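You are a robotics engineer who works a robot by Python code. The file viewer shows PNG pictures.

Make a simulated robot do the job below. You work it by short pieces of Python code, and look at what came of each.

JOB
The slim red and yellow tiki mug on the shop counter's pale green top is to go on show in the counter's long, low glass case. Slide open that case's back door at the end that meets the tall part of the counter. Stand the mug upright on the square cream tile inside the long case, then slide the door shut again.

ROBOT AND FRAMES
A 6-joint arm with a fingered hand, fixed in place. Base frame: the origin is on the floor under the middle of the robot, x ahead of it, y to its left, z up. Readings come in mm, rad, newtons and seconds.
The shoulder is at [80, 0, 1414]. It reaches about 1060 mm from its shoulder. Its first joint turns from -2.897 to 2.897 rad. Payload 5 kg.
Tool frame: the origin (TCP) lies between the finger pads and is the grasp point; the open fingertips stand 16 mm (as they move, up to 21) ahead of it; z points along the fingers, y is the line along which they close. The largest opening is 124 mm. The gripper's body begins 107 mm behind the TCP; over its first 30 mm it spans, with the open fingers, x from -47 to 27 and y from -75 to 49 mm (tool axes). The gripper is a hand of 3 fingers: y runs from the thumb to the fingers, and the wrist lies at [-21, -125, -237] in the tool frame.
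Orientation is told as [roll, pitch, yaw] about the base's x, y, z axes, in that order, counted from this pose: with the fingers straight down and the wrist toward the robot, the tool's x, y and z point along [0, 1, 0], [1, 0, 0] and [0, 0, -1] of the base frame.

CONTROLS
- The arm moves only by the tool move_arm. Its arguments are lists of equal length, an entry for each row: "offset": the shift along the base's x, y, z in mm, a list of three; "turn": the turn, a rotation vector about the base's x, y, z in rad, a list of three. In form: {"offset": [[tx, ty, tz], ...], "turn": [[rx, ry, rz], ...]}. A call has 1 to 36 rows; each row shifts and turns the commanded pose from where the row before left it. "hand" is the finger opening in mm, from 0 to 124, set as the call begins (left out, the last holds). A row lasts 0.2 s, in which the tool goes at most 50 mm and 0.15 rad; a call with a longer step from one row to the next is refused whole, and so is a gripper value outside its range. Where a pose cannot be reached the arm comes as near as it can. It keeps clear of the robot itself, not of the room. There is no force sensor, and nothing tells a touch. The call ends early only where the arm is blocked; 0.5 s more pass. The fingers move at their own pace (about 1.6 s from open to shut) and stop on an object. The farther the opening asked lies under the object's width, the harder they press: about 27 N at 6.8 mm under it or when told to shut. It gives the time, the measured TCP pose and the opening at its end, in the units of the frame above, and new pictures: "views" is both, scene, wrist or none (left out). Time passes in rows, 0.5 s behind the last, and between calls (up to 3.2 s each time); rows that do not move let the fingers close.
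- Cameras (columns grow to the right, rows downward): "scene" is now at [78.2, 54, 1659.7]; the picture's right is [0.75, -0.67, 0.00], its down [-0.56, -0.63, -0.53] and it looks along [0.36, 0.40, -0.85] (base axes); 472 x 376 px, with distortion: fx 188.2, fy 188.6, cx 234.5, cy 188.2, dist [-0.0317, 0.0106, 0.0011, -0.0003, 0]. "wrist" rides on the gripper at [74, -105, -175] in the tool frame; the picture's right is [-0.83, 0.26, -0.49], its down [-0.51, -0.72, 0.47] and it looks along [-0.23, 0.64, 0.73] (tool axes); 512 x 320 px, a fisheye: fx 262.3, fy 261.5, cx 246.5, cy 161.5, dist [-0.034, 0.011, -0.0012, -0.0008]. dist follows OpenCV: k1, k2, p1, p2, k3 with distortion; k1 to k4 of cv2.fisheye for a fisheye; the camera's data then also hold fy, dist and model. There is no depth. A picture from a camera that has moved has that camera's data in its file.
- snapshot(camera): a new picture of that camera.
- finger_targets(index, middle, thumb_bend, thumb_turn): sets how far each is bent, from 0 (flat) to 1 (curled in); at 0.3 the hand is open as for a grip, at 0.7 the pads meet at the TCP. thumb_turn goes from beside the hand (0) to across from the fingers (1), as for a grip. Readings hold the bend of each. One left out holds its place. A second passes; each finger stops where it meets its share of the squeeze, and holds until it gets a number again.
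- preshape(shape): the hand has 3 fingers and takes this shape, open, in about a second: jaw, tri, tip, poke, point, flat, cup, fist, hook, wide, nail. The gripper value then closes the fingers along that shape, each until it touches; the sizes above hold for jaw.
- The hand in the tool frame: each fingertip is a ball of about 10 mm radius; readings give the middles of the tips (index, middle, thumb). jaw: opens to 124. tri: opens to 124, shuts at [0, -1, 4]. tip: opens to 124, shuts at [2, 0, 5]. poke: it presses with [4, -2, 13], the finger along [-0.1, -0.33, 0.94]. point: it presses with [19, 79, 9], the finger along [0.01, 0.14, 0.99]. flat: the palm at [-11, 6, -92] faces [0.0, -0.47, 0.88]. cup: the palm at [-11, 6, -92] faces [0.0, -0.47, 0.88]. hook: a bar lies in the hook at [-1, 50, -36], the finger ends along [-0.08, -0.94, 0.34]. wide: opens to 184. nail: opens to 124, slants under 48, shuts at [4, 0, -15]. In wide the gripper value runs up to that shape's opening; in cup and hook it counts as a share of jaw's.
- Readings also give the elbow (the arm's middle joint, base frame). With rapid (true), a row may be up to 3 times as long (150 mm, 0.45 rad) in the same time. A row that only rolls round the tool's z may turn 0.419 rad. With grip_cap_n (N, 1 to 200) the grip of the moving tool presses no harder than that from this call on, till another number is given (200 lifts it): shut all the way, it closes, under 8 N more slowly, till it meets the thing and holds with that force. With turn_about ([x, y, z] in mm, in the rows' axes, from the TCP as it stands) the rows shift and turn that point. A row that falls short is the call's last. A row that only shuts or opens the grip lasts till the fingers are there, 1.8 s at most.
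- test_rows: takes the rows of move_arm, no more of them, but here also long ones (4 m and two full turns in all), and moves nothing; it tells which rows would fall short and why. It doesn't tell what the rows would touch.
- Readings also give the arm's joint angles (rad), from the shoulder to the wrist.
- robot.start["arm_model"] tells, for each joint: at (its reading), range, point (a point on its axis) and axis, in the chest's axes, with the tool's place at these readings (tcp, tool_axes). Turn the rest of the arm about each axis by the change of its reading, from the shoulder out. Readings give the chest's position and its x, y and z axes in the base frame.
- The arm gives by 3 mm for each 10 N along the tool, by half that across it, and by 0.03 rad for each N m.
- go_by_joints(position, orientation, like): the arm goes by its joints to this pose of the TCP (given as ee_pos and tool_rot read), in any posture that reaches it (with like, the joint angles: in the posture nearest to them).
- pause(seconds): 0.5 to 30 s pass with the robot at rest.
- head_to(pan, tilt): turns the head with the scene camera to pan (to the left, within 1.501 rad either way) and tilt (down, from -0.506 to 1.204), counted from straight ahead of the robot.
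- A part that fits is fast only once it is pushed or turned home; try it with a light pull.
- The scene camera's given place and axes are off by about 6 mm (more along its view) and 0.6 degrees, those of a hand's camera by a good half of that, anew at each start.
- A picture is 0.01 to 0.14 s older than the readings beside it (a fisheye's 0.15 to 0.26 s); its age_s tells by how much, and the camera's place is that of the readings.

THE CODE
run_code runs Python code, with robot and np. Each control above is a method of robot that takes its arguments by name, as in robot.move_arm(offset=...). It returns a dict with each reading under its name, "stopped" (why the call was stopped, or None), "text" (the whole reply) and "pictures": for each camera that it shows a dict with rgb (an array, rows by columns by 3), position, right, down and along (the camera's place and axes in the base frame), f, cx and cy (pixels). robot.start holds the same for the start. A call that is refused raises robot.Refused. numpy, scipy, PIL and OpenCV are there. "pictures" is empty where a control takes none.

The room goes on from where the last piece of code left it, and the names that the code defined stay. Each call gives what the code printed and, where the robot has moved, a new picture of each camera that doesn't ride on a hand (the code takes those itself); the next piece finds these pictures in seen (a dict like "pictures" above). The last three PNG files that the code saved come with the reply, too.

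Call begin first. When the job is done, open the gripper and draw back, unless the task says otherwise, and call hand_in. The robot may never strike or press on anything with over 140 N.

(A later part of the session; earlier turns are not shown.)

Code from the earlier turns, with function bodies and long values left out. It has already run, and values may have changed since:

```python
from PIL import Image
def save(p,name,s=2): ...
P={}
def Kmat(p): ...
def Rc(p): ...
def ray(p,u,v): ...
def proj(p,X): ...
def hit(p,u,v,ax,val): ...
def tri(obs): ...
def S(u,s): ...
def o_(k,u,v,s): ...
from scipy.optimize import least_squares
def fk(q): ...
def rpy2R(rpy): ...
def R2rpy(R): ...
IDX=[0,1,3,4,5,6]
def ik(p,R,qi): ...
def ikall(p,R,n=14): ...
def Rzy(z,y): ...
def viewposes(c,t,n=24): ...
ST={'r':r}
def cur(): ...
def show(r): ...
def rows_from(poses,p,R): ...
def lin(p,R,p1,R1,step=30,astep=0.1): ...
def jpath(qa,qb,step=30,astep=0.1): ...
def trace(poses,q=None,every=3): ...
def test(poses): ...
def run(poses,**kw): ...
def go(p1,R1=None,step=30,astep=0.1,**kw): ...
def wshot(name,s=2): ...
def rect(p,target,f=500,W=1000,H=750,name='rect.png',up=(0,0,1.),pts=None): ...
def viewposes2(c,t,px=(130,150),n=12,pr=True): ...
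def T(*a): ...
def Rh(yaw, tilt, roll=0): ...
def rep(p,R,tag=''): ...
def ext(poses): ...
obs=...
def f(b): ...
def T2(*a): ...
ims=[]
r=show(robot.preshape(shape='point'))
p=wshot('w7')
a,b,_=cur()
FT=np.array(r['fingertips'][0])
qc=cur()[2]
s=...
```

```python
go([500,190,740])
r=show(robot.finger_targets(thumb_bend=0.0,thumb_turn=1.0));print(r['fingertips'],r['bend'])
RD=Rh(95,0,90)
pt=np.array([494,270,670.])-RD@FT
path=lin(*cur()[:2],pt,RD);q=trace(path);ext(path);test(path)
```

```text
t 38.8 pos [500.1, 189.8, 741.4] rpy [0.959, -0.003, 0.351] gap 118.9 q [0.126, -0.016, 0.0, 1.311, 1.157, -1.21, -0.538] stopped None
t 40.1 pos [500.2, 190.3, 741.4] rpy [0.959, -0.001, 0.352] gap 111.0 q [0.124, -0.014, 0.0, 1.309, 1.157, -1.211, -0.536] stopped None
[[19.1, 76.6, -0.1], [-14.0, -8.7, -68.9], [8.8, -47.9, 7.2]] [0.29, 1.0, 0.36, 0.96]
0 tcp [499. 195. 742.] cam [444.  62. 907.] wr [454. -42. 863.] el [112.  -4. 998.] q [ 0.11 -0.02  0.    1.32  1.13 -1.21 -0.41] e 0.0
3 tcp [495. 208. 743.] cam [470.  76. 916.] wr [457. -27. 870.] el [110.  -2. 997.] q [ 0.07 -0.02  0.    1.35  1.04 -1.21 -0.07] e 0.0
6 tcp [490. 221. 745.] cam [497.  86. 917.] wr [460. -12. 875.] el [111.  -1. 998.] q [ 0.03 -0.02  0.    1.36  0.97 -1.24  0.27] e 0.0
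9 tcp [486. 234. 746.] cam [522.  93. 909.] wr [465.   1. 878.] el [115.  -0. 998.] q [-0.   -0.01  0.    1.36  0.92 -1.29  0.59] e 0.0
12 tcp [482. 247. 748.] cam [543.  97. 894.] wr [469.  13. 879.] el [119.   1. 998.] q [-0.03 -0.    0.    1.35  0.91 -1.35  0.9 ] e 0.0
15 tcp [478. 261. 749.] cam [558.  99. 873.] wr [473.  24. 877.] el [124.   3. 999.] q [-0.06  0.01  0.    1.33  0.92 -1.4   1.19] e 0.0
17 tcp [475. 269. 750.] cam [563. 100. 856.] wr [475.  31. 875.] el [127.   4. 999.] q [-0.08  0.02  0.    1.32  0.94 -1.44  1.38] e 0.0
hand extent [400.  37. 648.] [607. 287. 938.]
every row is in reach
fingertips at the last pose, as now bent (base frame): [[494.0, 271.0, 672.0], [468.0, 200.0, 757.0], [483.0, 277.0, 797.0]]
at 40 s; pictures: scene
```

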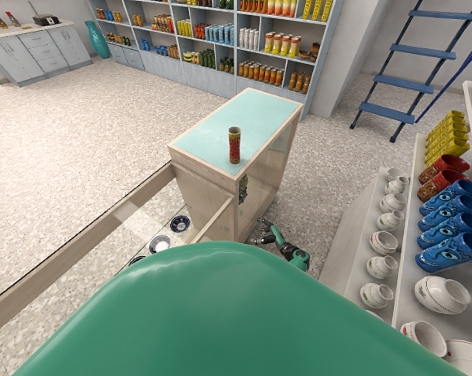

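```python
r=show(robot.pause(seconds=1.5));print(r['text'])
p=wshot('w8')
```

```text
t 41.6 pos [500.2, 190.3, 741.4] rpy [0.959, -0.001, 0.352] gap 160.2 q [0.124, -0.014, 0.0, 1.309, 1.157, -1.211, -0.536] stopped None
t: 41.6
ee_pos: [500.2, 190.3, 741.4]
tool_rot: [0.959, -0.001, 0.352]
finger_gap: 160.2
shape: fingers
bend: [0.29, 1.0, 0.03, 0.95]
fingertips: [[19.1, 76.6, -0.1], [-14.0, -8.7, -68.9], [2.9, -96.7, -8.8]]
joint angles: [0.124, -0.014, 0.0, 1.309, 1.157, -1.211, -0.536]
elbow: [111.2, -4.8, 996.5]
chest position: [0.3, -0.2, 1413.1]
chest axes: [[1.0, 0.0, 0.0], [0.0, 1.0, 0.0], [0.0, 0.0, 1.0]]
head pan, tilt: [0.602, 0.902]
at 42 s; pictures: scene, w8.png
```

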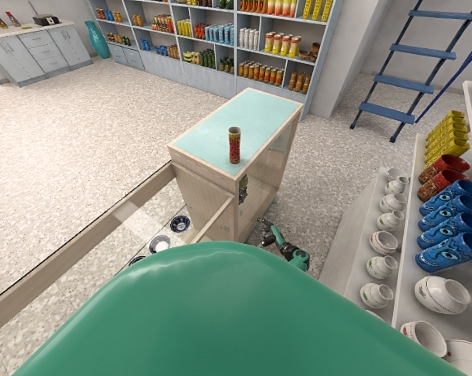

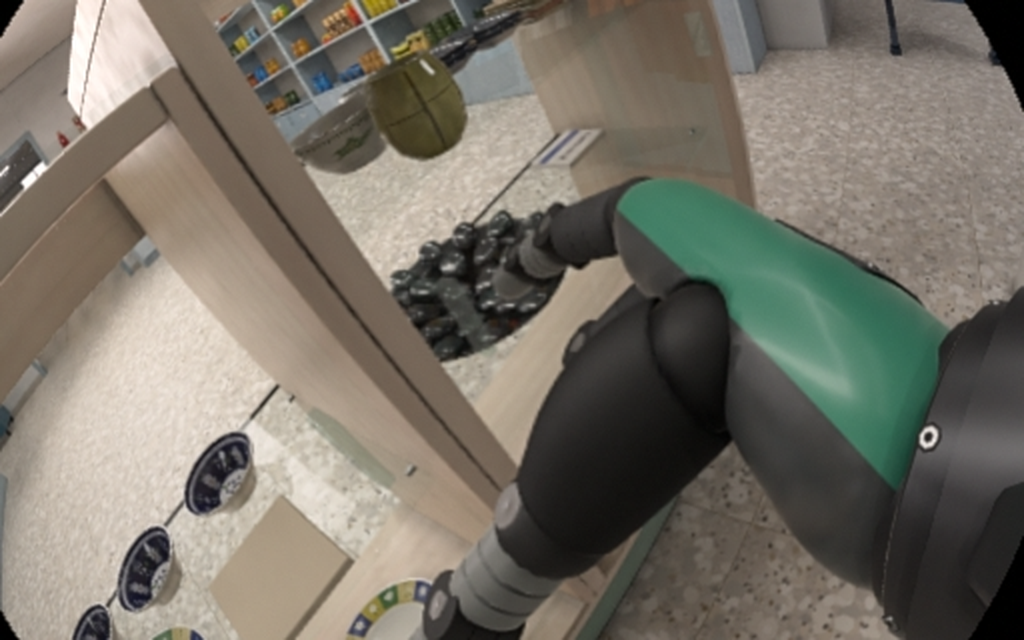

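```python
FT=np.array(r['fingertips'][0])
RD=Rh(95,-4,90)
pt=np.array([494,270,670.])-RD@FT
go(pt,RD)
p=wshot('w9')
BOX=np.array([[x,y,z] for x in(466.3,477.2) for y in(341.3,369.5) for z in(624.8,702.4)])
def tips():
    a,b,_=cur();return a+np.array(ST['r']['fingertips'])@b.T
print(tips())
P['r9']=rect(p,[480,340,670],f=1300,name='r9.png',pts=np.vstack([BOX,tips()]))
```

```text
t 46.0 pos [475.5, 262.7, 745.9] rpy [-3.105, 1.5, 1.695] gap 160.2 q [-0.04, 0.042, 0.0, 1.229, 1.005, -1.449, 1.293] stopped None
[[493.864 269.65  669.435]
 [467.637 192.398 749.744]
 [480.004 247.422 841.728]]
at 47 s; pictures: scene, w9.png, r9.png
```

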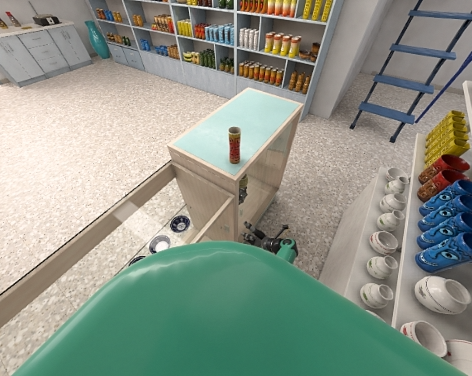

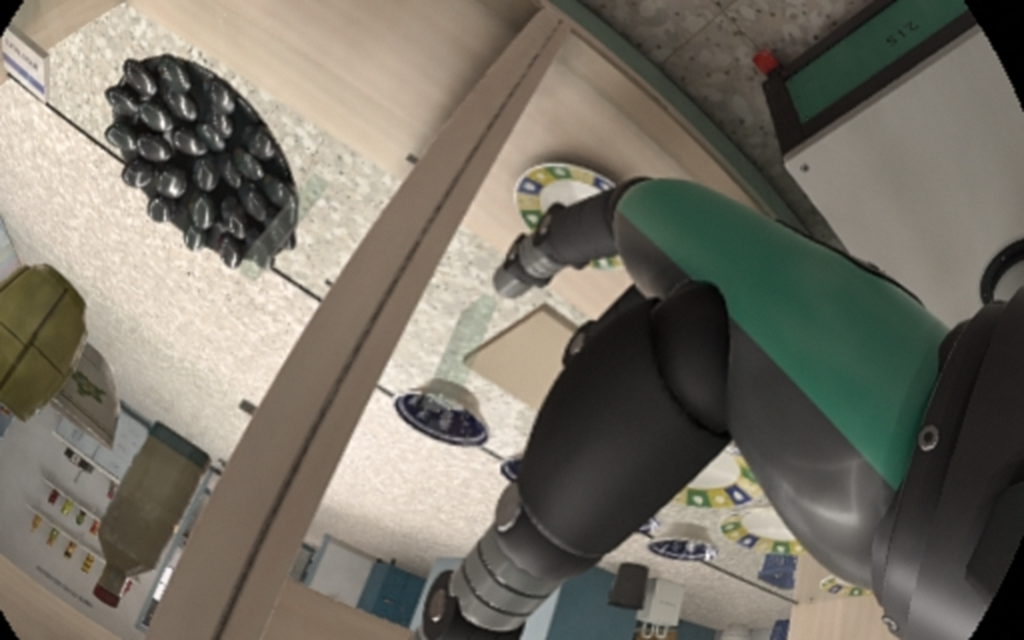

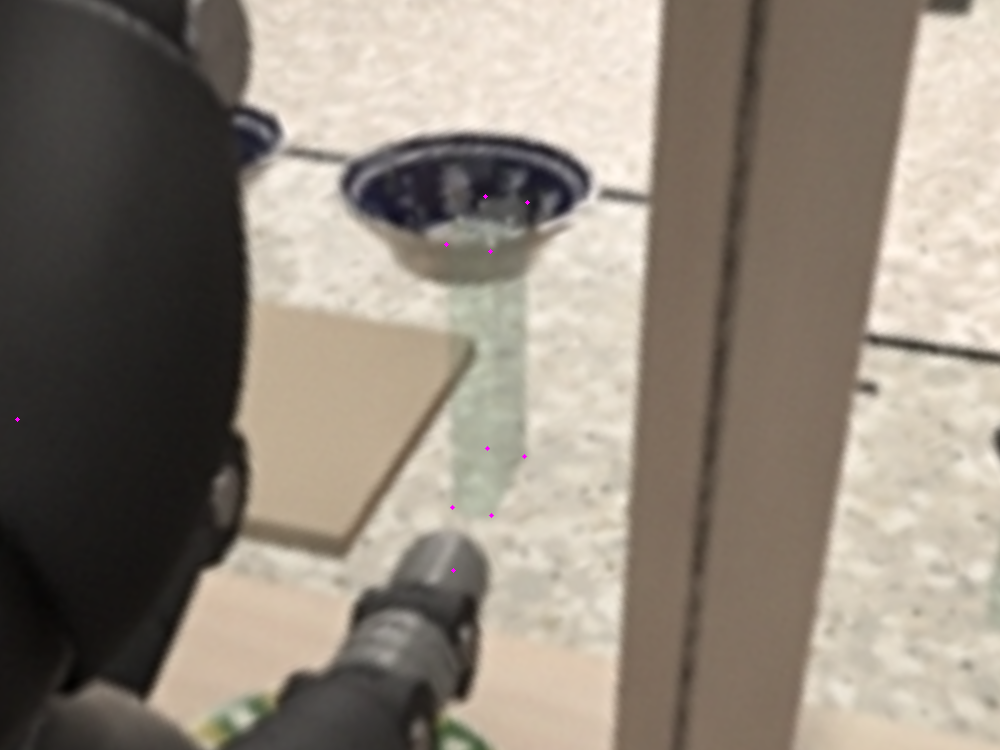

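```python
print(hit(P['r9'],640,400,1,342),hit(P['r9'],620,700,1,342))
def tipto(x,y,z,R=None,step=20,**kw):
    R=RD if R is None else R
    r=go(np.array([x,y,z],float)-R@FT,R,step=step,**kw);print('tip',tips()[0]);return r
tipto(493,322,672)
p=wshot('w10');P['r10']=rect(p,[480,340,670],f=1300,name='r10.png',pts=np.vstack([BOX,tips()]))
```

```text
[514.393 342.    668.7  ] [514.595 342.    568.576]
t 47.5 pos [473.5, 316.2, 747.5] rpy [3.127, 1.499, 1.647] gap 160.2 q [-0.175, 0.051, 0.0, 1.223, 1.033, -1.342, 1.361] stopped None
tip [492.112 323.311 671.11 ]
at 48 s; pictures: scene, w10.png, r10.png
```

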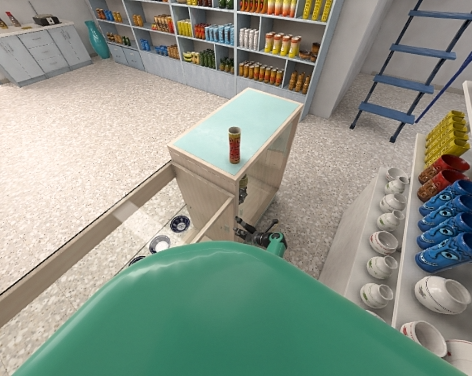

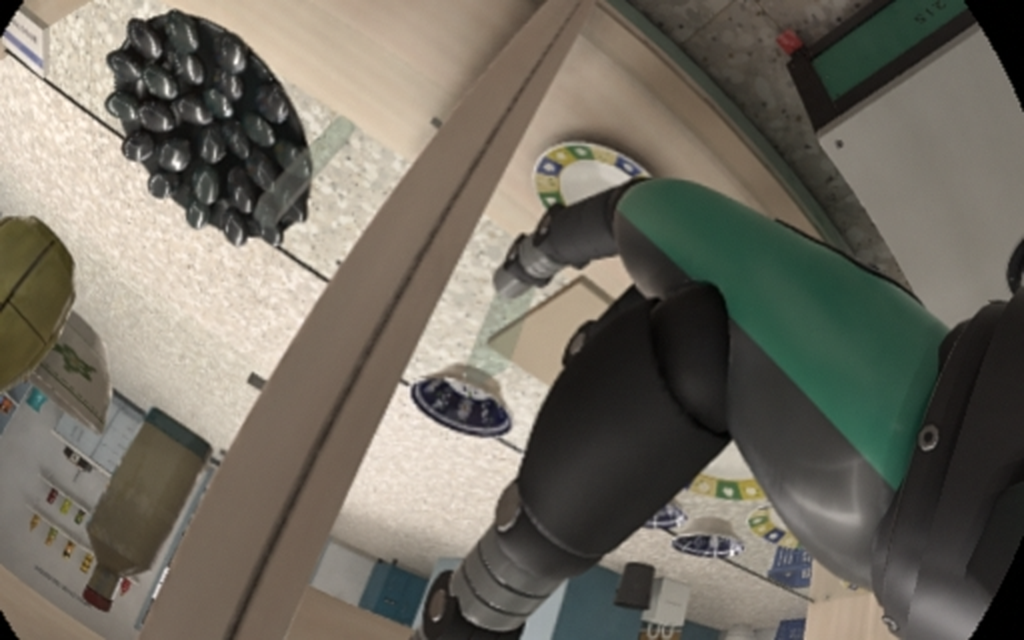

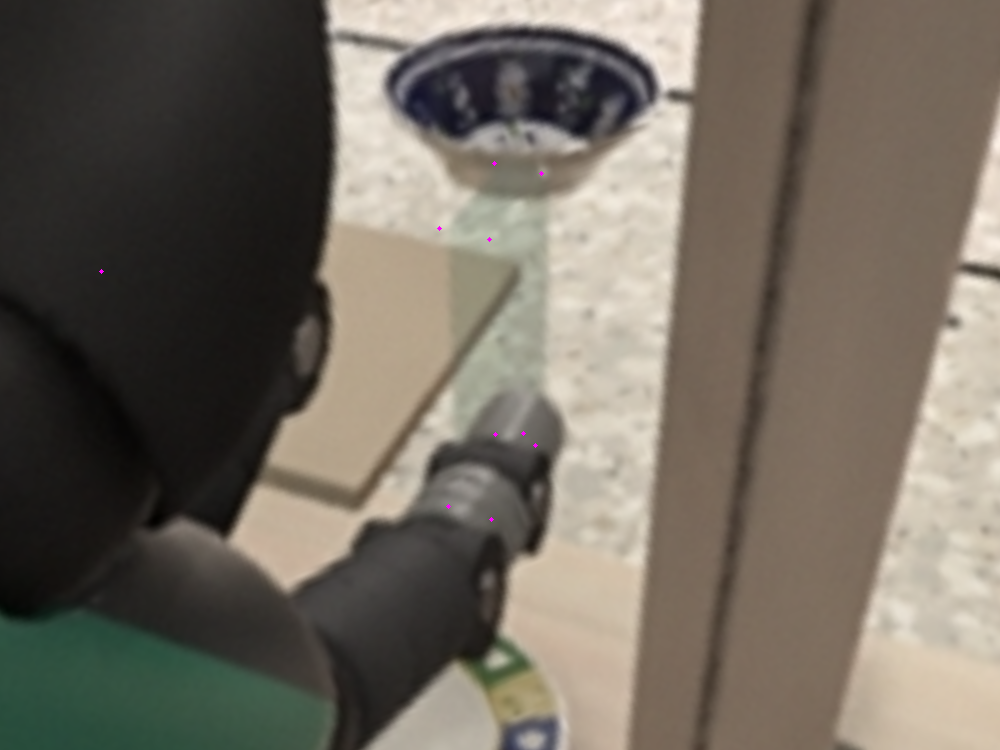

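```python
tipto(496,325,672);tipto(496,352,672,step=8)
p=wshot('w11');P['r11']=rect(p,[480,350,670],f=1300,name='r11.png',pts=np.vstack([BOX,tips()]))
def slide(x0,x1,y,z,yaw0,yaw1,step=15,tilt=-4):
    n=int(np.ceil(abs(x1-x0)/step));out=[]
    for i in range(1,n+1):
        R=Rh(yaw0+(yaw1-yaw0)*i/n,tilt,90);out.append((np.array([x0+(x1-x0)*i/n,y,z])-R@FT,R))
    return out
path=slide(496,110,352,672,95,100,20);trace(path);test(path)
```

```text
t 48.4 pos [478.4, 317.1, 749.9] rpy [3.123, 1.498, 1.634] gap 160.2 q [-0.176, 0.056, 0.0, 1.22, 1.035, -1.333, 1.368] stopped None
tip [497.092 324.12  673.521]
t 49.5 pos [476.5, 344.4, 745.0] rpy [3.073, 1.506, 1.595] gap 160.2 q [-0.243, 0.072, 0.0, 1.197, 1.038, -1.281, 1.391] stopped None
tip [495.407 351.026 668.639]
0 tcp [458. 345. 748.] cam [547. 169. 842.] wr [459.  99. 856.] el [129.  13. 999.] q [-0.25  0.03  0.    1.25  1.04 -1.28  1.41] e 0.0
3 tcp [400. 345. 748.] cam [492. 170. 842.] wr [405.  98. 856.] el [ 77.  -1. 996.] q [-0.29 -0.1   0.    1.39  1.04 -1.26  1.43] e 0.0
6 tcp [343. 345. 748.] cam [436. 171. 842.] wr [350.  98. 856.] el [  30.  -19. 1000.] q [-0.35 -0.22  0.    1.5   1.05 -1.22  1.44] e 0.0
9 tcp [285. 344. 748.] cam [381. 172. 842.] wr [296.  98. 856.] el [ -11.  -42. 1009.] q [-0.43 -0.34  0.    1.59  1.07 -1.16  1.45] e 0.0
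12 tcp [227. 344. 748.] cam [325. 173. 842.] wr [241.  98. 856.] el [ -42.  -75. 1022.] q [-0.55 -0.44  0.    1.66  1.1  -1.05  1.47] e 0.0
15 tcp [169. 344. 748.] cam [269. 174. 842.] wr [187.  98. 856.] el [ -51. -121. 1037.] q [-0.75 -0.54  0.    1.71  1.14 -0.87  1.51] e 0.0
18 tcp [111. 344. 748.] cam [214. 175. 842.] wr [132.  98. 856.] el [ -15. -181. 1050.] q [-1.09 -0.61  0.    1.74  1.19 -0.58  1.63] e 0.0
19 tcp [ 92. 344. 748.] cam [195. 175. 842.] wr [114.  98. 856.] el [  12. -199. 1053.] q [-1.24 -0.62  0.    1.74  1.18 -0.45  1.71] e 0.0
would fall short: row 10, 11, 12, 13, 14, 15, 16, 17, 18, 19, 20 (row 10: the arm would meet the robot's body; short by 19.0 mm and 0.0 rad; another posture of the arm reaches the last pose)
fingertips at the last pose, as now bent (base frame): [[110.0, 352.0, 674.0], [91.0, 273.0, 754.0], [99.0, 329.0, 847.0]]
at 50 s; pictures: scene, w11.png, r11.png
```

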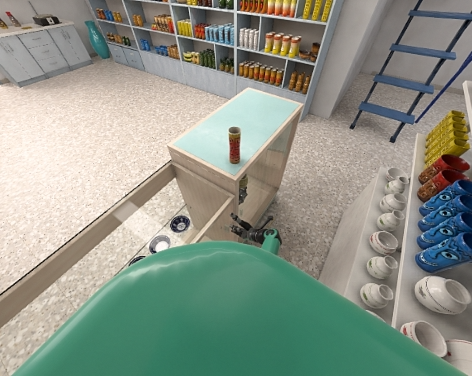

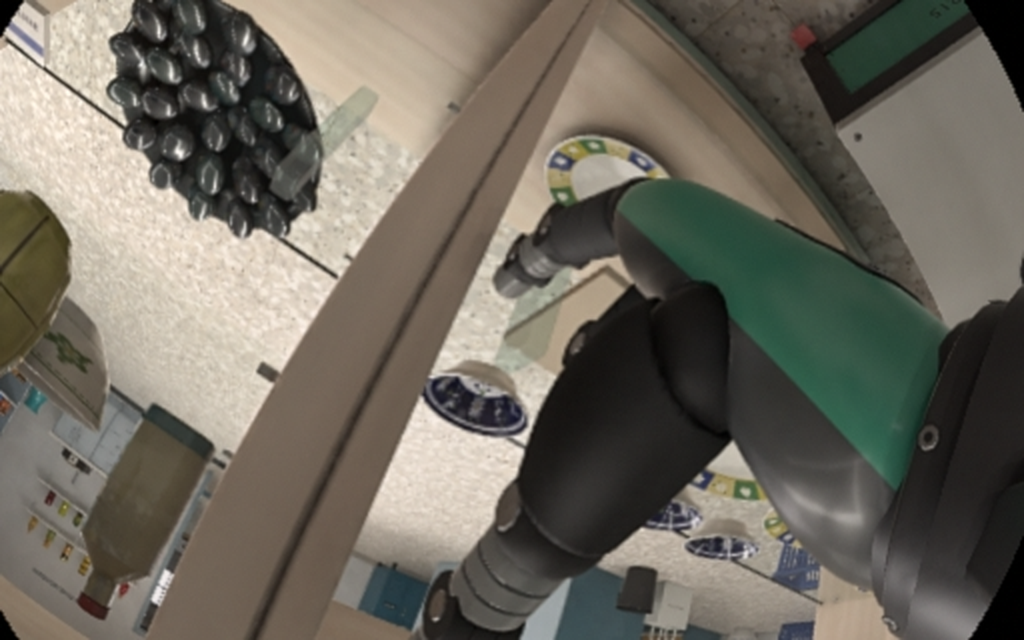

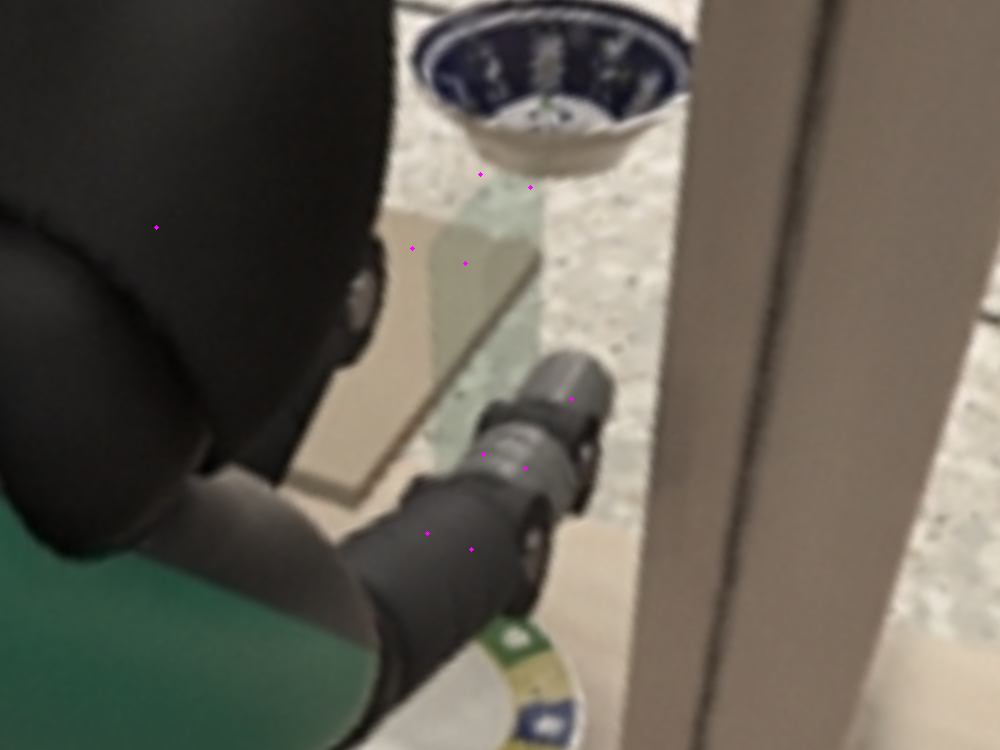

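```python
def RS(x):
    t=np.clip((450-x)/340,0,1.2)
    return Rh(95+8*t,-6,90+50*t)
def slide(x0,x1,y,z,step=15):
    n=int(np.ceil(abs(x1-x0)/step));out=[]
    for i in range(1,n+1):
        x=x0+(x1-x0)*i/n;R=RS(x);out.append((np.array([x,y,z])-R@FT,R))
    return out
path=slide(496,90,352,665,20);trace(path);test(path)
```

```text
0 tcp [458. 342. 741.] cam [547. 162. 828.] wr [459.  92. 840.] el [ 135.   13. 1000.] q [-0.24  0.04  0.    1.19  1.09 -1.27  1.35] e 0.0
3 tcp [407. 343. 742.] cam [506. 165. 823.] wr [420.  93. 843.] el [ 96.   4. 997.] q [-0.27 -0.06  0.    1.31  1.08 -1.32  1.44] e 0.0
6 tcp [360. 344. 744.] cam [477. 172. 811.] wr [399.  97. 844.] el [ 76.  -1. 996.] q [-0.3  -0.11  0.    1.36  1.07 -1.4   1.57] e 0.0
9 tcp [314. 346. 743.] cam [447. 180. 796.] wr [377. 103. 841.] el [ 60.  -7. 997.] q [-0.33 -0.15  0.    1.39  1.08 -1.48  1.68] e 0.0
12 tcp [268. 348. 740.] cam [413. 189. 777.] wr [354. 111. 833.] el [ 47. -14. 998.] q [-0.38 -0.18  0.    1.4   1.11 -1.53  1.79] e 0.0
15 tcp [220. 351. 736.] cam [376. 199. 755.] wr [329. 120. 822.] el [ 37. -21. 999.] q [-0.45 -0.21  0.    1.39  1.15 -1.56  1.89] e 0.0
18 tcp [172. 355. 731.] cam [335. 209. 731.] wr [301. 131. 806.] el [  31.  -30. 1000.] q [-0.53 -0.23  0.    1.36  1.2  -1.58  1.98] e 0.0
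20 tcp [140. 357. 726.] cam [306. 216. 714.] wr [281. 139. 793.] el [  29.  -35. 1001.] q [-0.6  -0.24  0.    1.32  1.25 -1.57  2.03] e 0.0
every row is in reach
fingertips at the last pose, as now bent (base frame): [[91.0, 353.0, 667.0], [155.0, 289.0, 737.0], [222.0, 362.0, 783.0]]
at 50 s; pictures: scene
```

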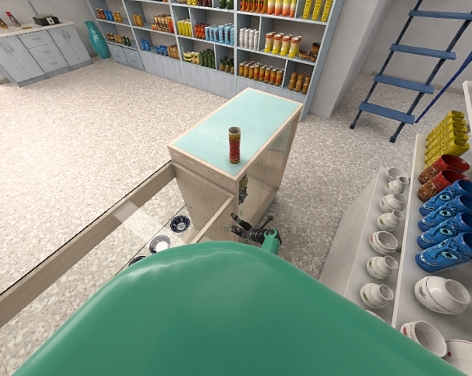

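```python
def RS(x):
    t=np.clip((450-x)/340,0,1.2)
    return Rh(95-3*t,-6-2*t,90+55*t)
FTS=np.array(ST['r']['fingertips'])
path=slide(496,90,352,665,20);trace(path);test(path)
print([round((a+b@FTS[2])[1]) for a,b in path])
r=run(slide(496,446,352,665,5));print(tips(),r['fingertips'],r['bend'])
p=wshot('w12');P['r12']=rect(p,[450,350,670],f=900,name='r12.png',pts=np.vstack([BOX,tips()]))
```

```text
0 tcp [458. 342. 741.] cam [547. 162. 828.] wr [459.  92. 840.] el [ 135.   13. 1000.] q [-0.24  0.04  0.    1.19  1.09 -1.27  1.35] e 0.0
3 tcp [407. 343. 743.] cam [504. 164. 822.] wr [418.  93. 842.] el [ 93.   3. 997.] q [-0.27 -0.06  0.    1.31  1.09 -1.3   1.45] e 0.0
6 tcp [362. 343. 743.] cam [472. 165. 808.] wr [391.  94. 842.] el [ 69.  -4. 997.] q [-0.3  -0.12  0.    1.37  1.1  -1.37  1.6 ] e 0.0
9 tcp [317. 344. 742.] cam [438. 167. 788.] wr [364.  96. 836.] el [ 49. -11. 998.] q [-0.33 -0.18  0.    1.4   1.12 -1.43  1.72] e 0.0
12 tcp [271. 344. 739.] cam [400. 169. 766.] wr [335.  97. 824.] el [  31.  -19. 1000.] q [-0.36 -0.22  0.    1.41  1.17 -1.47  1.83] e 0.0
15 tcp [225. 345. 734.] cam [358. 172. 739.] wr [305.  99. 808.] el [  17.  -28. 1002.] q [-0.41 -0.26  0.    1.39  1.23 -1.49  1.92] e 0.0
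18 tcp [178. 345. 727.] cam [312. 174. 711.] wr [272. 101. 787.] el [   7.  -39. 1005.] q [-0.48 -0.29  0.    1.34  1.31 -1.5   1.99] e 0.0
20 tcp [145. 346. 721.] cam [279. 176. 690.] wr [248. 102. 770.] el [   4.  -47. 1006.] q [-0.55 -0.31  0.    1.3   1.38 -1.49  2.03] e 0.0
every row is in reach
fingertips at the last pose, as now bent (base frame): [[90.0, 353.0, 667.0], [148.0, 276.0, 730.0], [231.0, 334.0, 769.0]]
[324, 324, 324, 325, 325, 325, 326, 326, 327, 327, 328, 328, 329, 329, 330, 330, 331, 331, 332, 332, 333]
t 52.5 pos [431.7, 341.3, 744.8] rpy [-3.13, 1.467, 1.66] gap 160.9 q [-0.258, -0.035, 0.0, 1.285, 1.089, -1.258, 1.379] stopped None
[[452.281 350.168 667.509]
 [423.132 270.993 746.332]
 [436.162 322.819 840.064]] [[21.3, 77.6, -0.8], [-14.0, -8.7, -68.9], [2.9, -96.7, -8.8]] [0.28, 1.0, 0.03, 0.95]
at 53 s; pictures: scene, w12.png, r12.png
```

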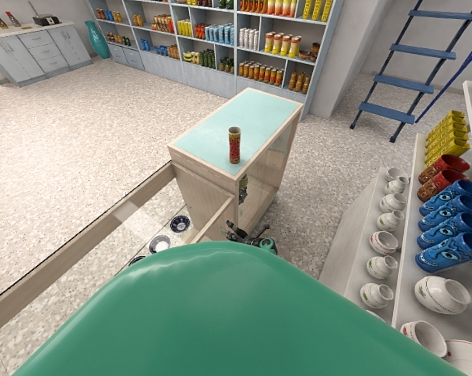

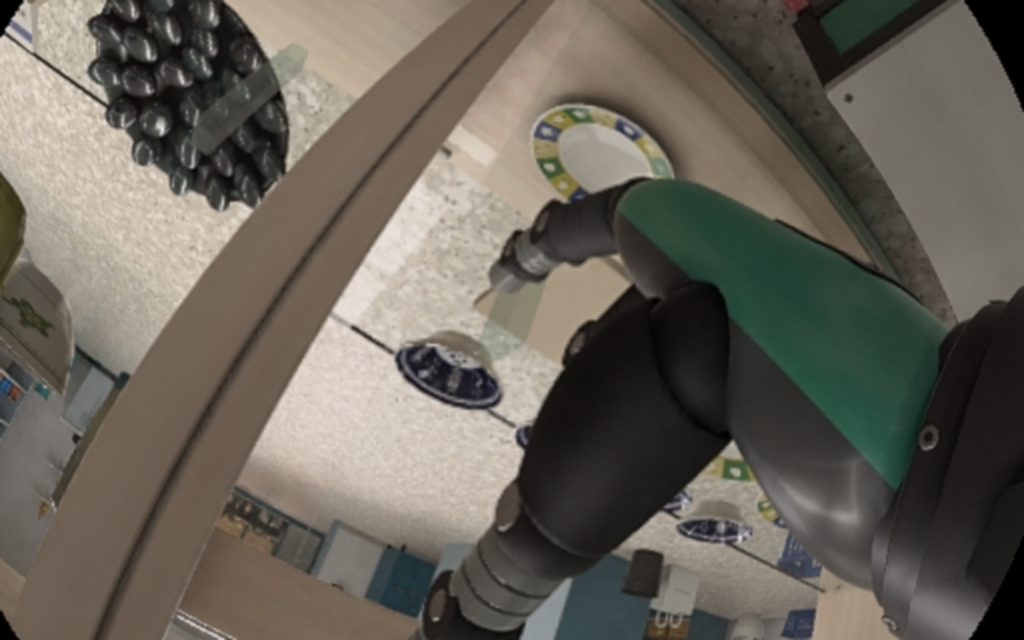

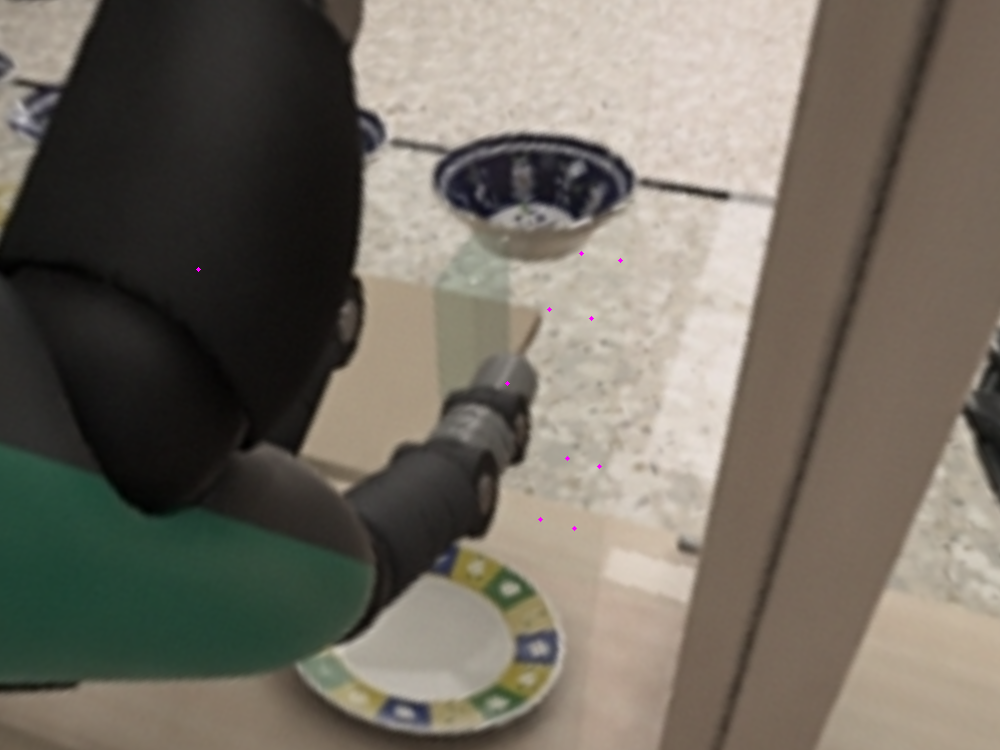

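```python
r=run(slide(450,290,354,665,8));print(tips(),r['fingertips'],r['bend'])
p=wshot('w13');P['r13']=rect(p,[300,350,670],f=700,name='r13.png',pts=np.vstack([BOX+[tips()[0][0]-10-477,0,0],tips()]))
```

```text
t 57.3 pos [306.4, 347.4, 740.9] rpy [-1.853, 1.107, 2.952] gap 160.2 q [-0.342, -0.18, 0.0, 1.391, 1.138, -1.431, 1.738] stopped None
[[292.619 356.604 663.113]
 [302.058 276.881 746.113]
 [352.041 330.858 825.042]] [[22.1, 76.4, 0.3], [-14.0, -8.7, -68.9], [2.9, -96.7, -8.8]] [0.28, 1.0, 0.03, 0.95]
at 58 s; pictures: scene, w13.png, r13.png
```

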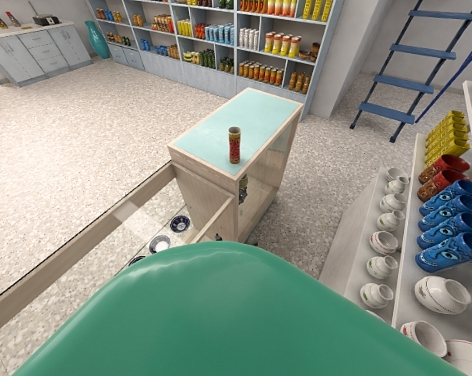

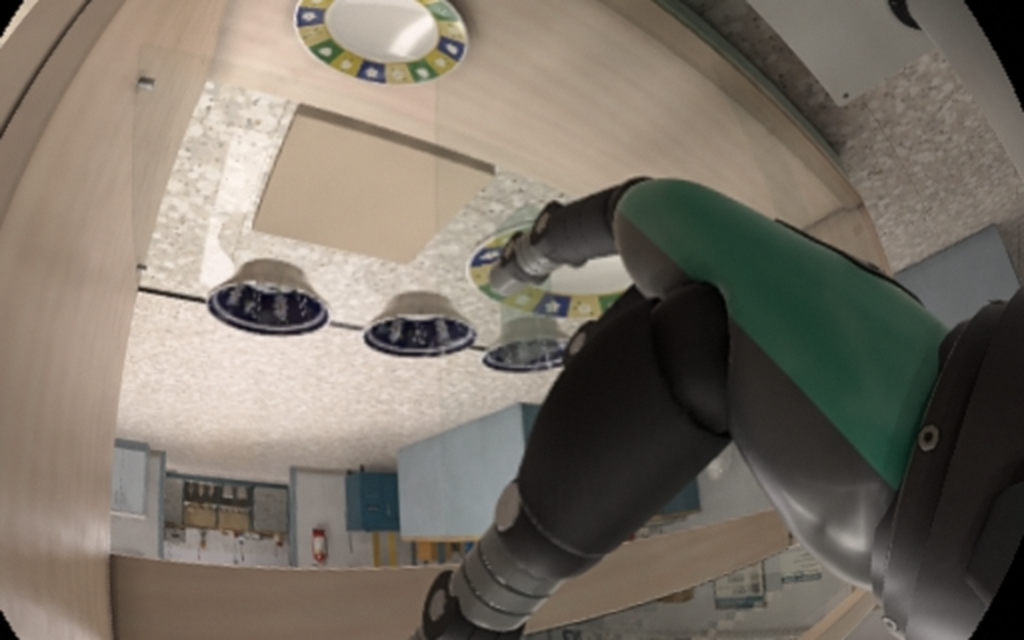

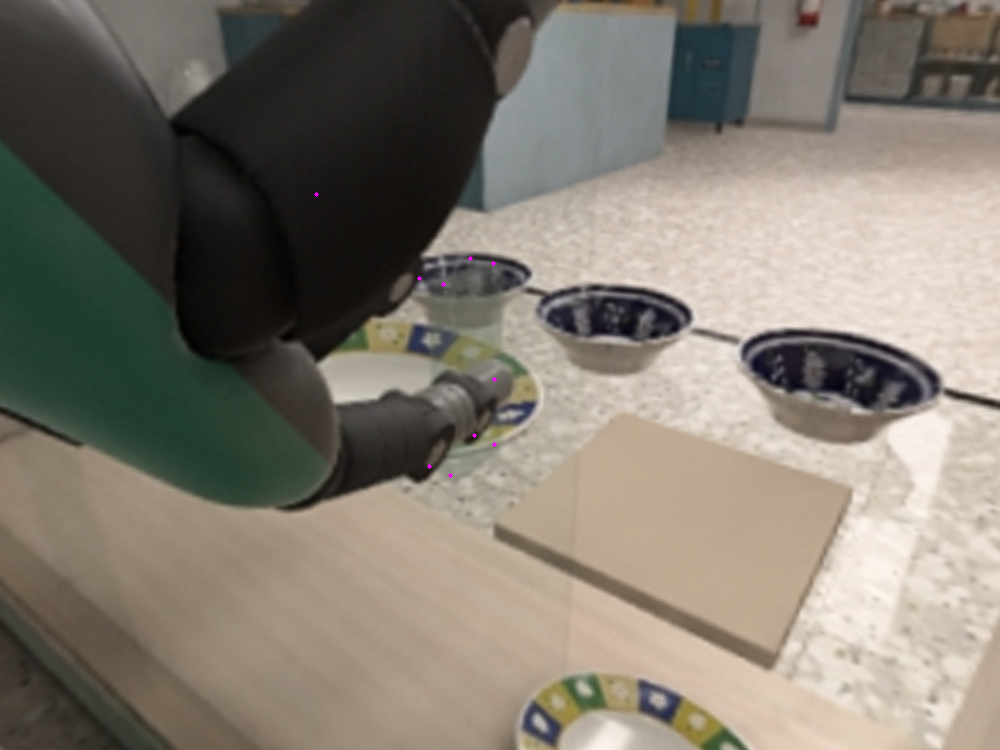

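```python
r=run(slide(290,100,353,665,8));print(tips(),r['fingertips'],r['bend'])
p=wshot('w14');P['r14']=rect(p,[130,350,670],f=700,name='r14.png',pts=np.vstack([BOX+[tips()[0][0]-10-477,0,0],tips()]))
```

```text
t 63.0 pos [154.6, 348.9, 721.5] rpy [-1.742, 0.565, 3.084] gap 157.2 q [-0.534, -0.295, 0.0, 1.292, 1.372, -1.492, 2.016] stopped None
[[103.283 356.327 665.152]
 [156.791 278.379 727.895]
 [237.994 335.901 769.595]] [[20.4, 73.8, 1.0], [-14.0, -8.7, -68.9], [2.9, -96.7, -8.8]] [0.3, 1.0, 0.03, 0.95]
at 63 s; pictures: scene, w14.png, r14.png
```

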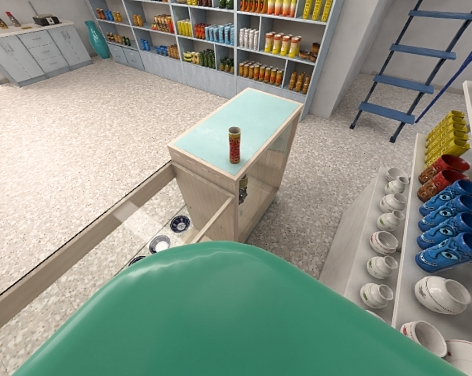

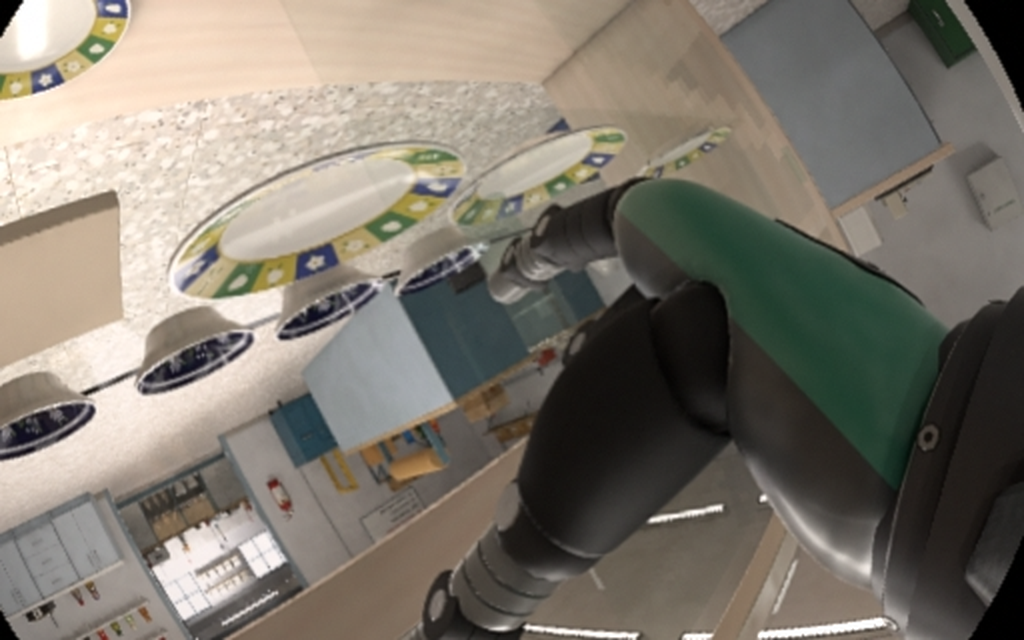

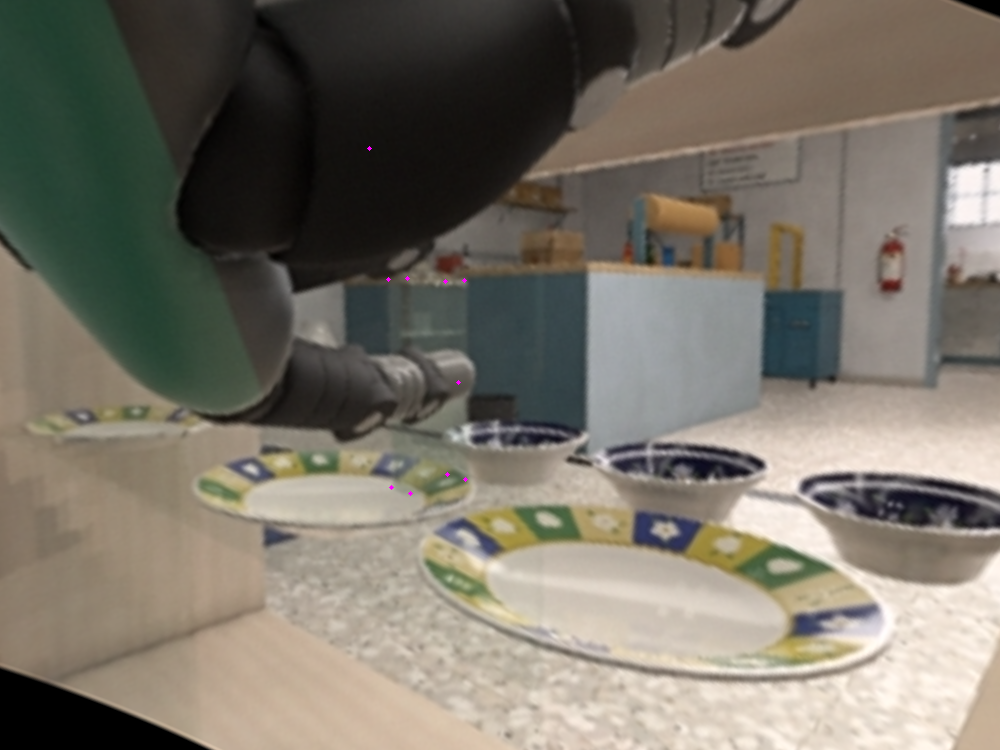

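```python
R=cur()[1]
tipto(112,353,665,R=R,step=10);tipto(140,285,665,R=RS(140),step=15)
p=wshot('w15');P['r15']=rect(p,[220,400,620],f=600,name='r15.png')
path=lin(*cur()[:2],np.array([270,270,680.])-RS(200)@FT,RS(200));test(path);run(path)
p=wshot('w16');P['r16']=rect(p,[300,450,600],f=600,name='r16.png')
```

```text
t 64.3 pos [165.1, 345.9, 722.9] rpy [-1.741, 0.555, 3.089] gap 160.1 q [-0.496, -0.276, 0.0, 1.279, 1.351, -1.534, 2.025] stopped None
tip [109.605 351.945 666.291]
t 65.1 pos [170.2, 326.3, 722.3] rpy [-1.741, 0.595, 3.083] gap 160.1 q [-0.41, -0.3, 0.0, 1.316, 1.293, -1.587, 1.99] stopped None
tip [117.047 332.543 663.507]
every row is in reach
fingertips at the last pose, as now bent (base frame): [[270.0, 270.0, 681.0], [304.0, 192.0, 758.0], [372.0, 248.0, 822.0]]
t 67.1 pos [306.5, 263.1, 750.7] rpy [-1.77, 0.851, 3.037] gap 160.1 q [-0.051, -0.155, 0.0, 1.356, 1.072, -1.806, 1.822] stopped None
at 68 s; pictures: scene, r15.png, w16.png, r16.png
```

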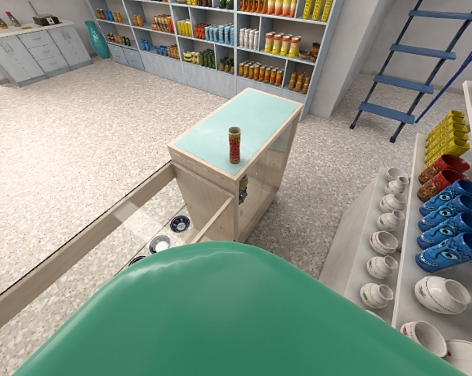

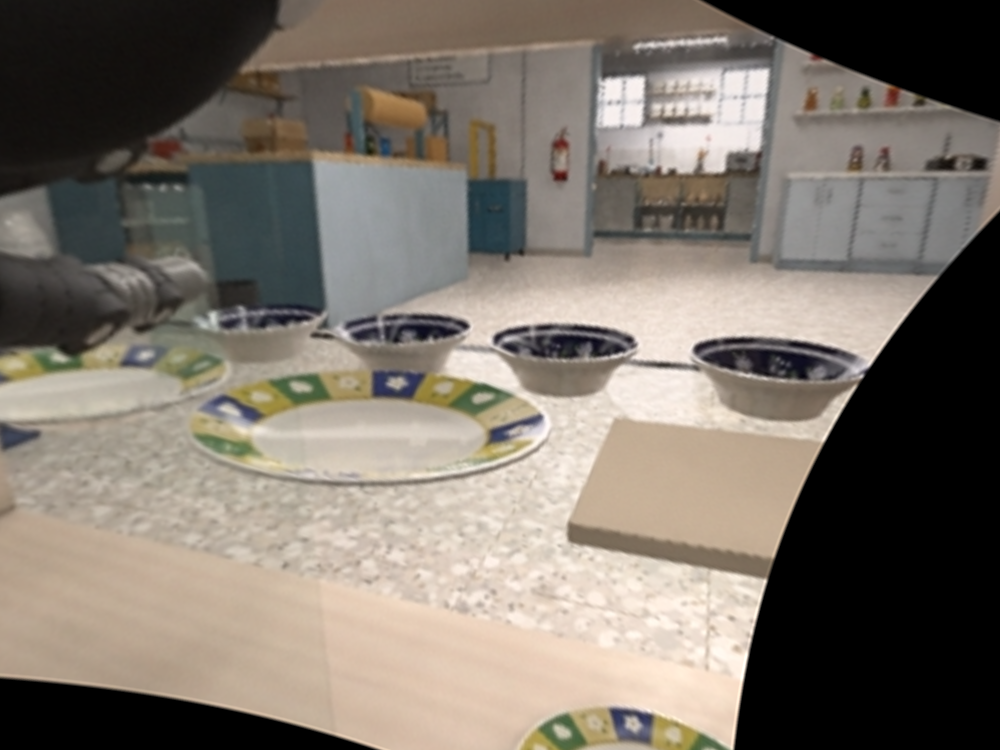

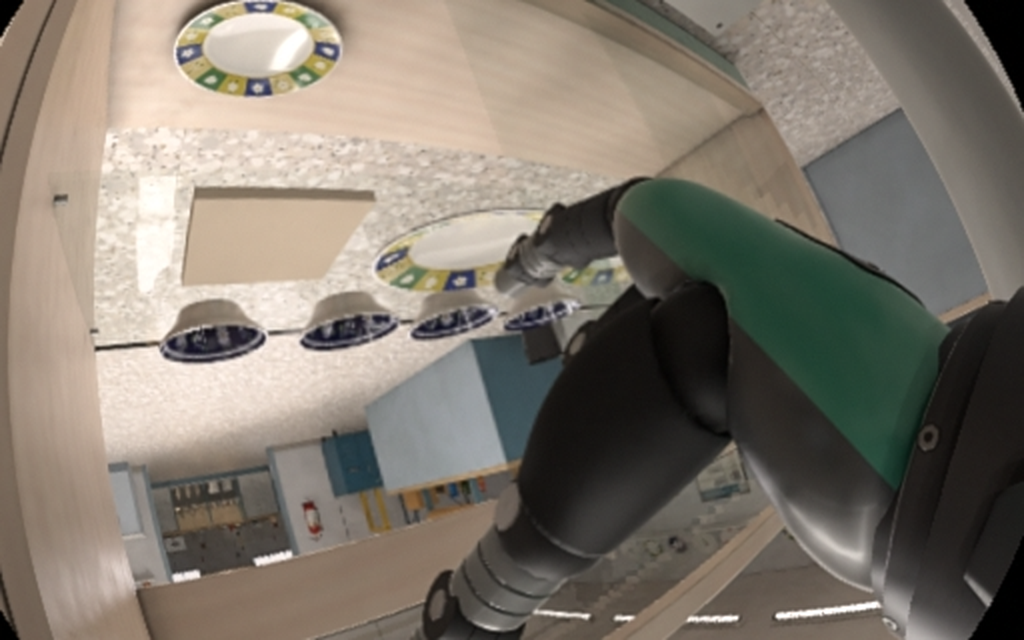

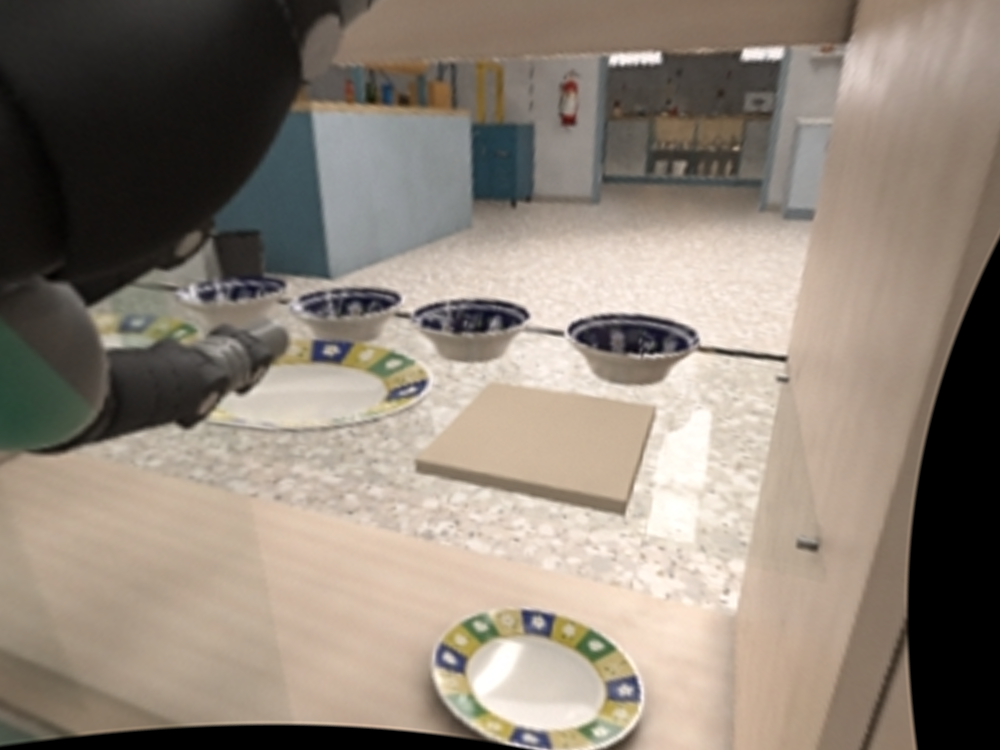

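```python
cs={'NL':[('r2',335,448),('r13',496,526),('r15',569,524),('r16',417,460)],
'NR':[('r2',524,444),('r13',775,652),('r16',627,503),('w8',S(350,2),S(561,2)),('w7',S(358,2),S(577,2)),('w6',S(384,2),S(605,2))],
'FR':[('r2',517,370),('r13',852,488),('r16',655,406),('r4',436,444),('w8',S(282,2),S(495,2)),('w7',S(282,2),S(508,2)),('w6',S(296,2),S(525,2)),('w5',S(425,2),S(423,2))],
'FL':[('r2',367,371),('r13',624,414),('r15',617,419),('r16',491,383),('r4',275,460),('w8',S(209,2),S(587,2)),('w7',S(208,2),S(600,2)),('w5',S(340,2),S(540,2))]}
for k,v in cs.items(): print(k,T(*v))
print('door edge',hit(P['r16'],262,530,1,369),hit(P['r15'],326,650,1,369),T(('r16',265,560),('r15',330,700)))
```

```text
NL (array([254.9, 407.1, 547. ]), array([2.6, 2. , 2.4, 0.5]))
NR (array([400.9, 393. , 557.1]), array([3.6, 3.6, 0.9, 3.4, 2.9, 1.7]))
FR (array([400.1, 536.5, 553.8]), array([3.3, 1.7, 1.9, 2.4, 3.5, 2.1, 3.1, 3.6]))
FL (array([257.1, 543. , 549.8]), array([5. , 1.8, 3.3, 1.2, 2.6, 2.6, 5.6, 3. ]))
door edge [143.481 369.    484.783] [134.981 369.    470.661] (array([155.2, 349.6, 470.1]), array([5.6, 5.6]))
at 68 s; pictures: none, as the robot has not moved
```

```python
def src(k):
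    if k[0]=='w':return k
    if k[0]=='r':return 'w'+k[1:]
    return k[1:]
OB=[]
for k,v in cs.items():
    for kk,u,vv in v: OB.append((k,kk,u,vv))
for kk,i,j,l,u,v in obs: OB.append(('B%d%d%d'%(i,j,l),kk,u,v))
for a in [('zw2',226,683),('zw4',216,588),('zw6',283,512),('r16',807,543),('r12',688,545),('w13',S(146,2),S(83,2)),('w7',S(419,2),S(482,2)),('w8',S(410,2),S(470,2))]: OB.append(('pin',)+a)
for a in [('zw2',50,398),('zw4',12,207),('zw6',183,8),('r16',782,379),('w13',S(141,2),S(267,2)),('w5',S(427,2),S(337,2))]: OB.append(('pin2',)+a)
for a in [('yw3',230,147),('yw4',259,125),('yw6',264,83),('w7',S(137,2),S(63,2)),('w8',S(151,2),S(85,2))]: OB.append(('rail',)+a)
for a in [('r2',431,636),('r16',537,678),('w13',S(381,2),S(21,2)),('r12',430,640)]: pass
for a in [('r2',477,312),('r4',391,372),('r9',467,183),('r10',522,89),('r11',556,64),('r12',534,178),('r13',839,370),('r16',632,335),('r15',780,360)]: OB.append(('bowl',)+a)
OB+= [('NRb','r9',343,557),('NRb','r10',357,507),('NRb','r11',357,504),('NRb','r16',626,514),('NRb','r13',772,668),('NRb','r2',523,456)]
OB+= [('FR','r9',475,338),('FR','r10',519,261),('FR','r11',541,250),('FR','r12',541,309)]
OB+= [('B100','r9',492,518),('B101','r11',482,264),('B001','r11',430,248)]
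VW=sorted({src(o[1]) for o in OB})
def pts_of(x):
    cx,cy,z,h,a,th=x[:6];c,s=np.cos(a),np.sin(a);D={}
    for n,(i,j) in dict(NL=(-1,-1),NR=(1,-1),FR=(1,1),FL=(-1,1)).items(): D[n]=np.array([cx+h*(i*c-j*s),cy+h*(i*s+j*c),z])
    D['NRb']=D['NR']-[0,0,th];b=x[6:12]
    for i in(0,1):
        for j in(0,1):
            for l in(0,1):D['B%d%d%d'%(i,j,l)]=np.array([b[i],b[2+j],b[4+l]])
    D['pin']=x[12:15];D['pin2']=x[15:18];D['rail']=x[18:21];D['bowl']=x[21:24];return D
RAYS=[ray(P[k],u,v) for _,k,u,v in OB]
def fBA(x):
    D=pts_of(x);m=x[24:30];pv=x[30:].reshape(-1,6);res=[]
    for (n,k,u,v),(o,d) in zip(OB,RAYS):
        w=P[src(k)];R=Rc(w);e=pv[VW.index(src(k))]
        o2=o+R@m[:3]+e[:3];d2=d+np.cross(R@m[3:]+e[3:],d)
        t=D[n]-o2;res.append(np.cross(t/np.linalg.norm(t),d2)/(0.006 if n=='bowl' else 0.003))
    return np.r_[np.concatenate(res),m[:3]/3,m[3:]/0.006,(pv/[1,1,1,.003,.003,.003]).ravel()]
x0=np.r_[328,470,552,72,0,10,466,477,341,369,625,702,505,423,535,505,700,535,514,340,932,360,660,579,np.zeros(6+6*len(VW))]
s=least_squares(fBA,x0,x_scale=np.r_[1,1,1,1,.01,np.ones(19),np.tile([1,1,1,.003,.003,.003],1+len(VW))]);x=s.x
print('tile',x[:6],'\nbox',x[6:12],'\npts',x[12:24],'\nmount',x[24:30],'rms',np.sqrt((s.fun**2).mean()))
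print(np.sqrt(np.diag(np.linalg.inv(s.jac.T@s.jac)))[:30]);MOUNT=x[24:30].copy()
```

```text
tile [326.058 487.729 540.747  73.566  -0.002   7.767] 
box [467.688 478.591 347.84  376.752 620.149 699.395] 
pts [508.502 438.76  522.33  509.532 719.945 519.508 515.213 342.813 933.674
 362.883 658.845 568.841] 
mount [ 0.132  1.228  1.222  0.005 -0.007  0.004] rms 0.38658604164821436
[ 0.976  3.818  2.173  0.543  0.004  0.856  0.7    0.681  2.801  2.996
  1.595  1.203  1.201  4.37   3.401  2.293 11.872  5.609  1.561  5.065
  1.244  1.775  7.838  3.511  1.376  0.817  1.965  0.002  0.002  0.003]
at 68 s; pictures: none, as the robot has not moved
```

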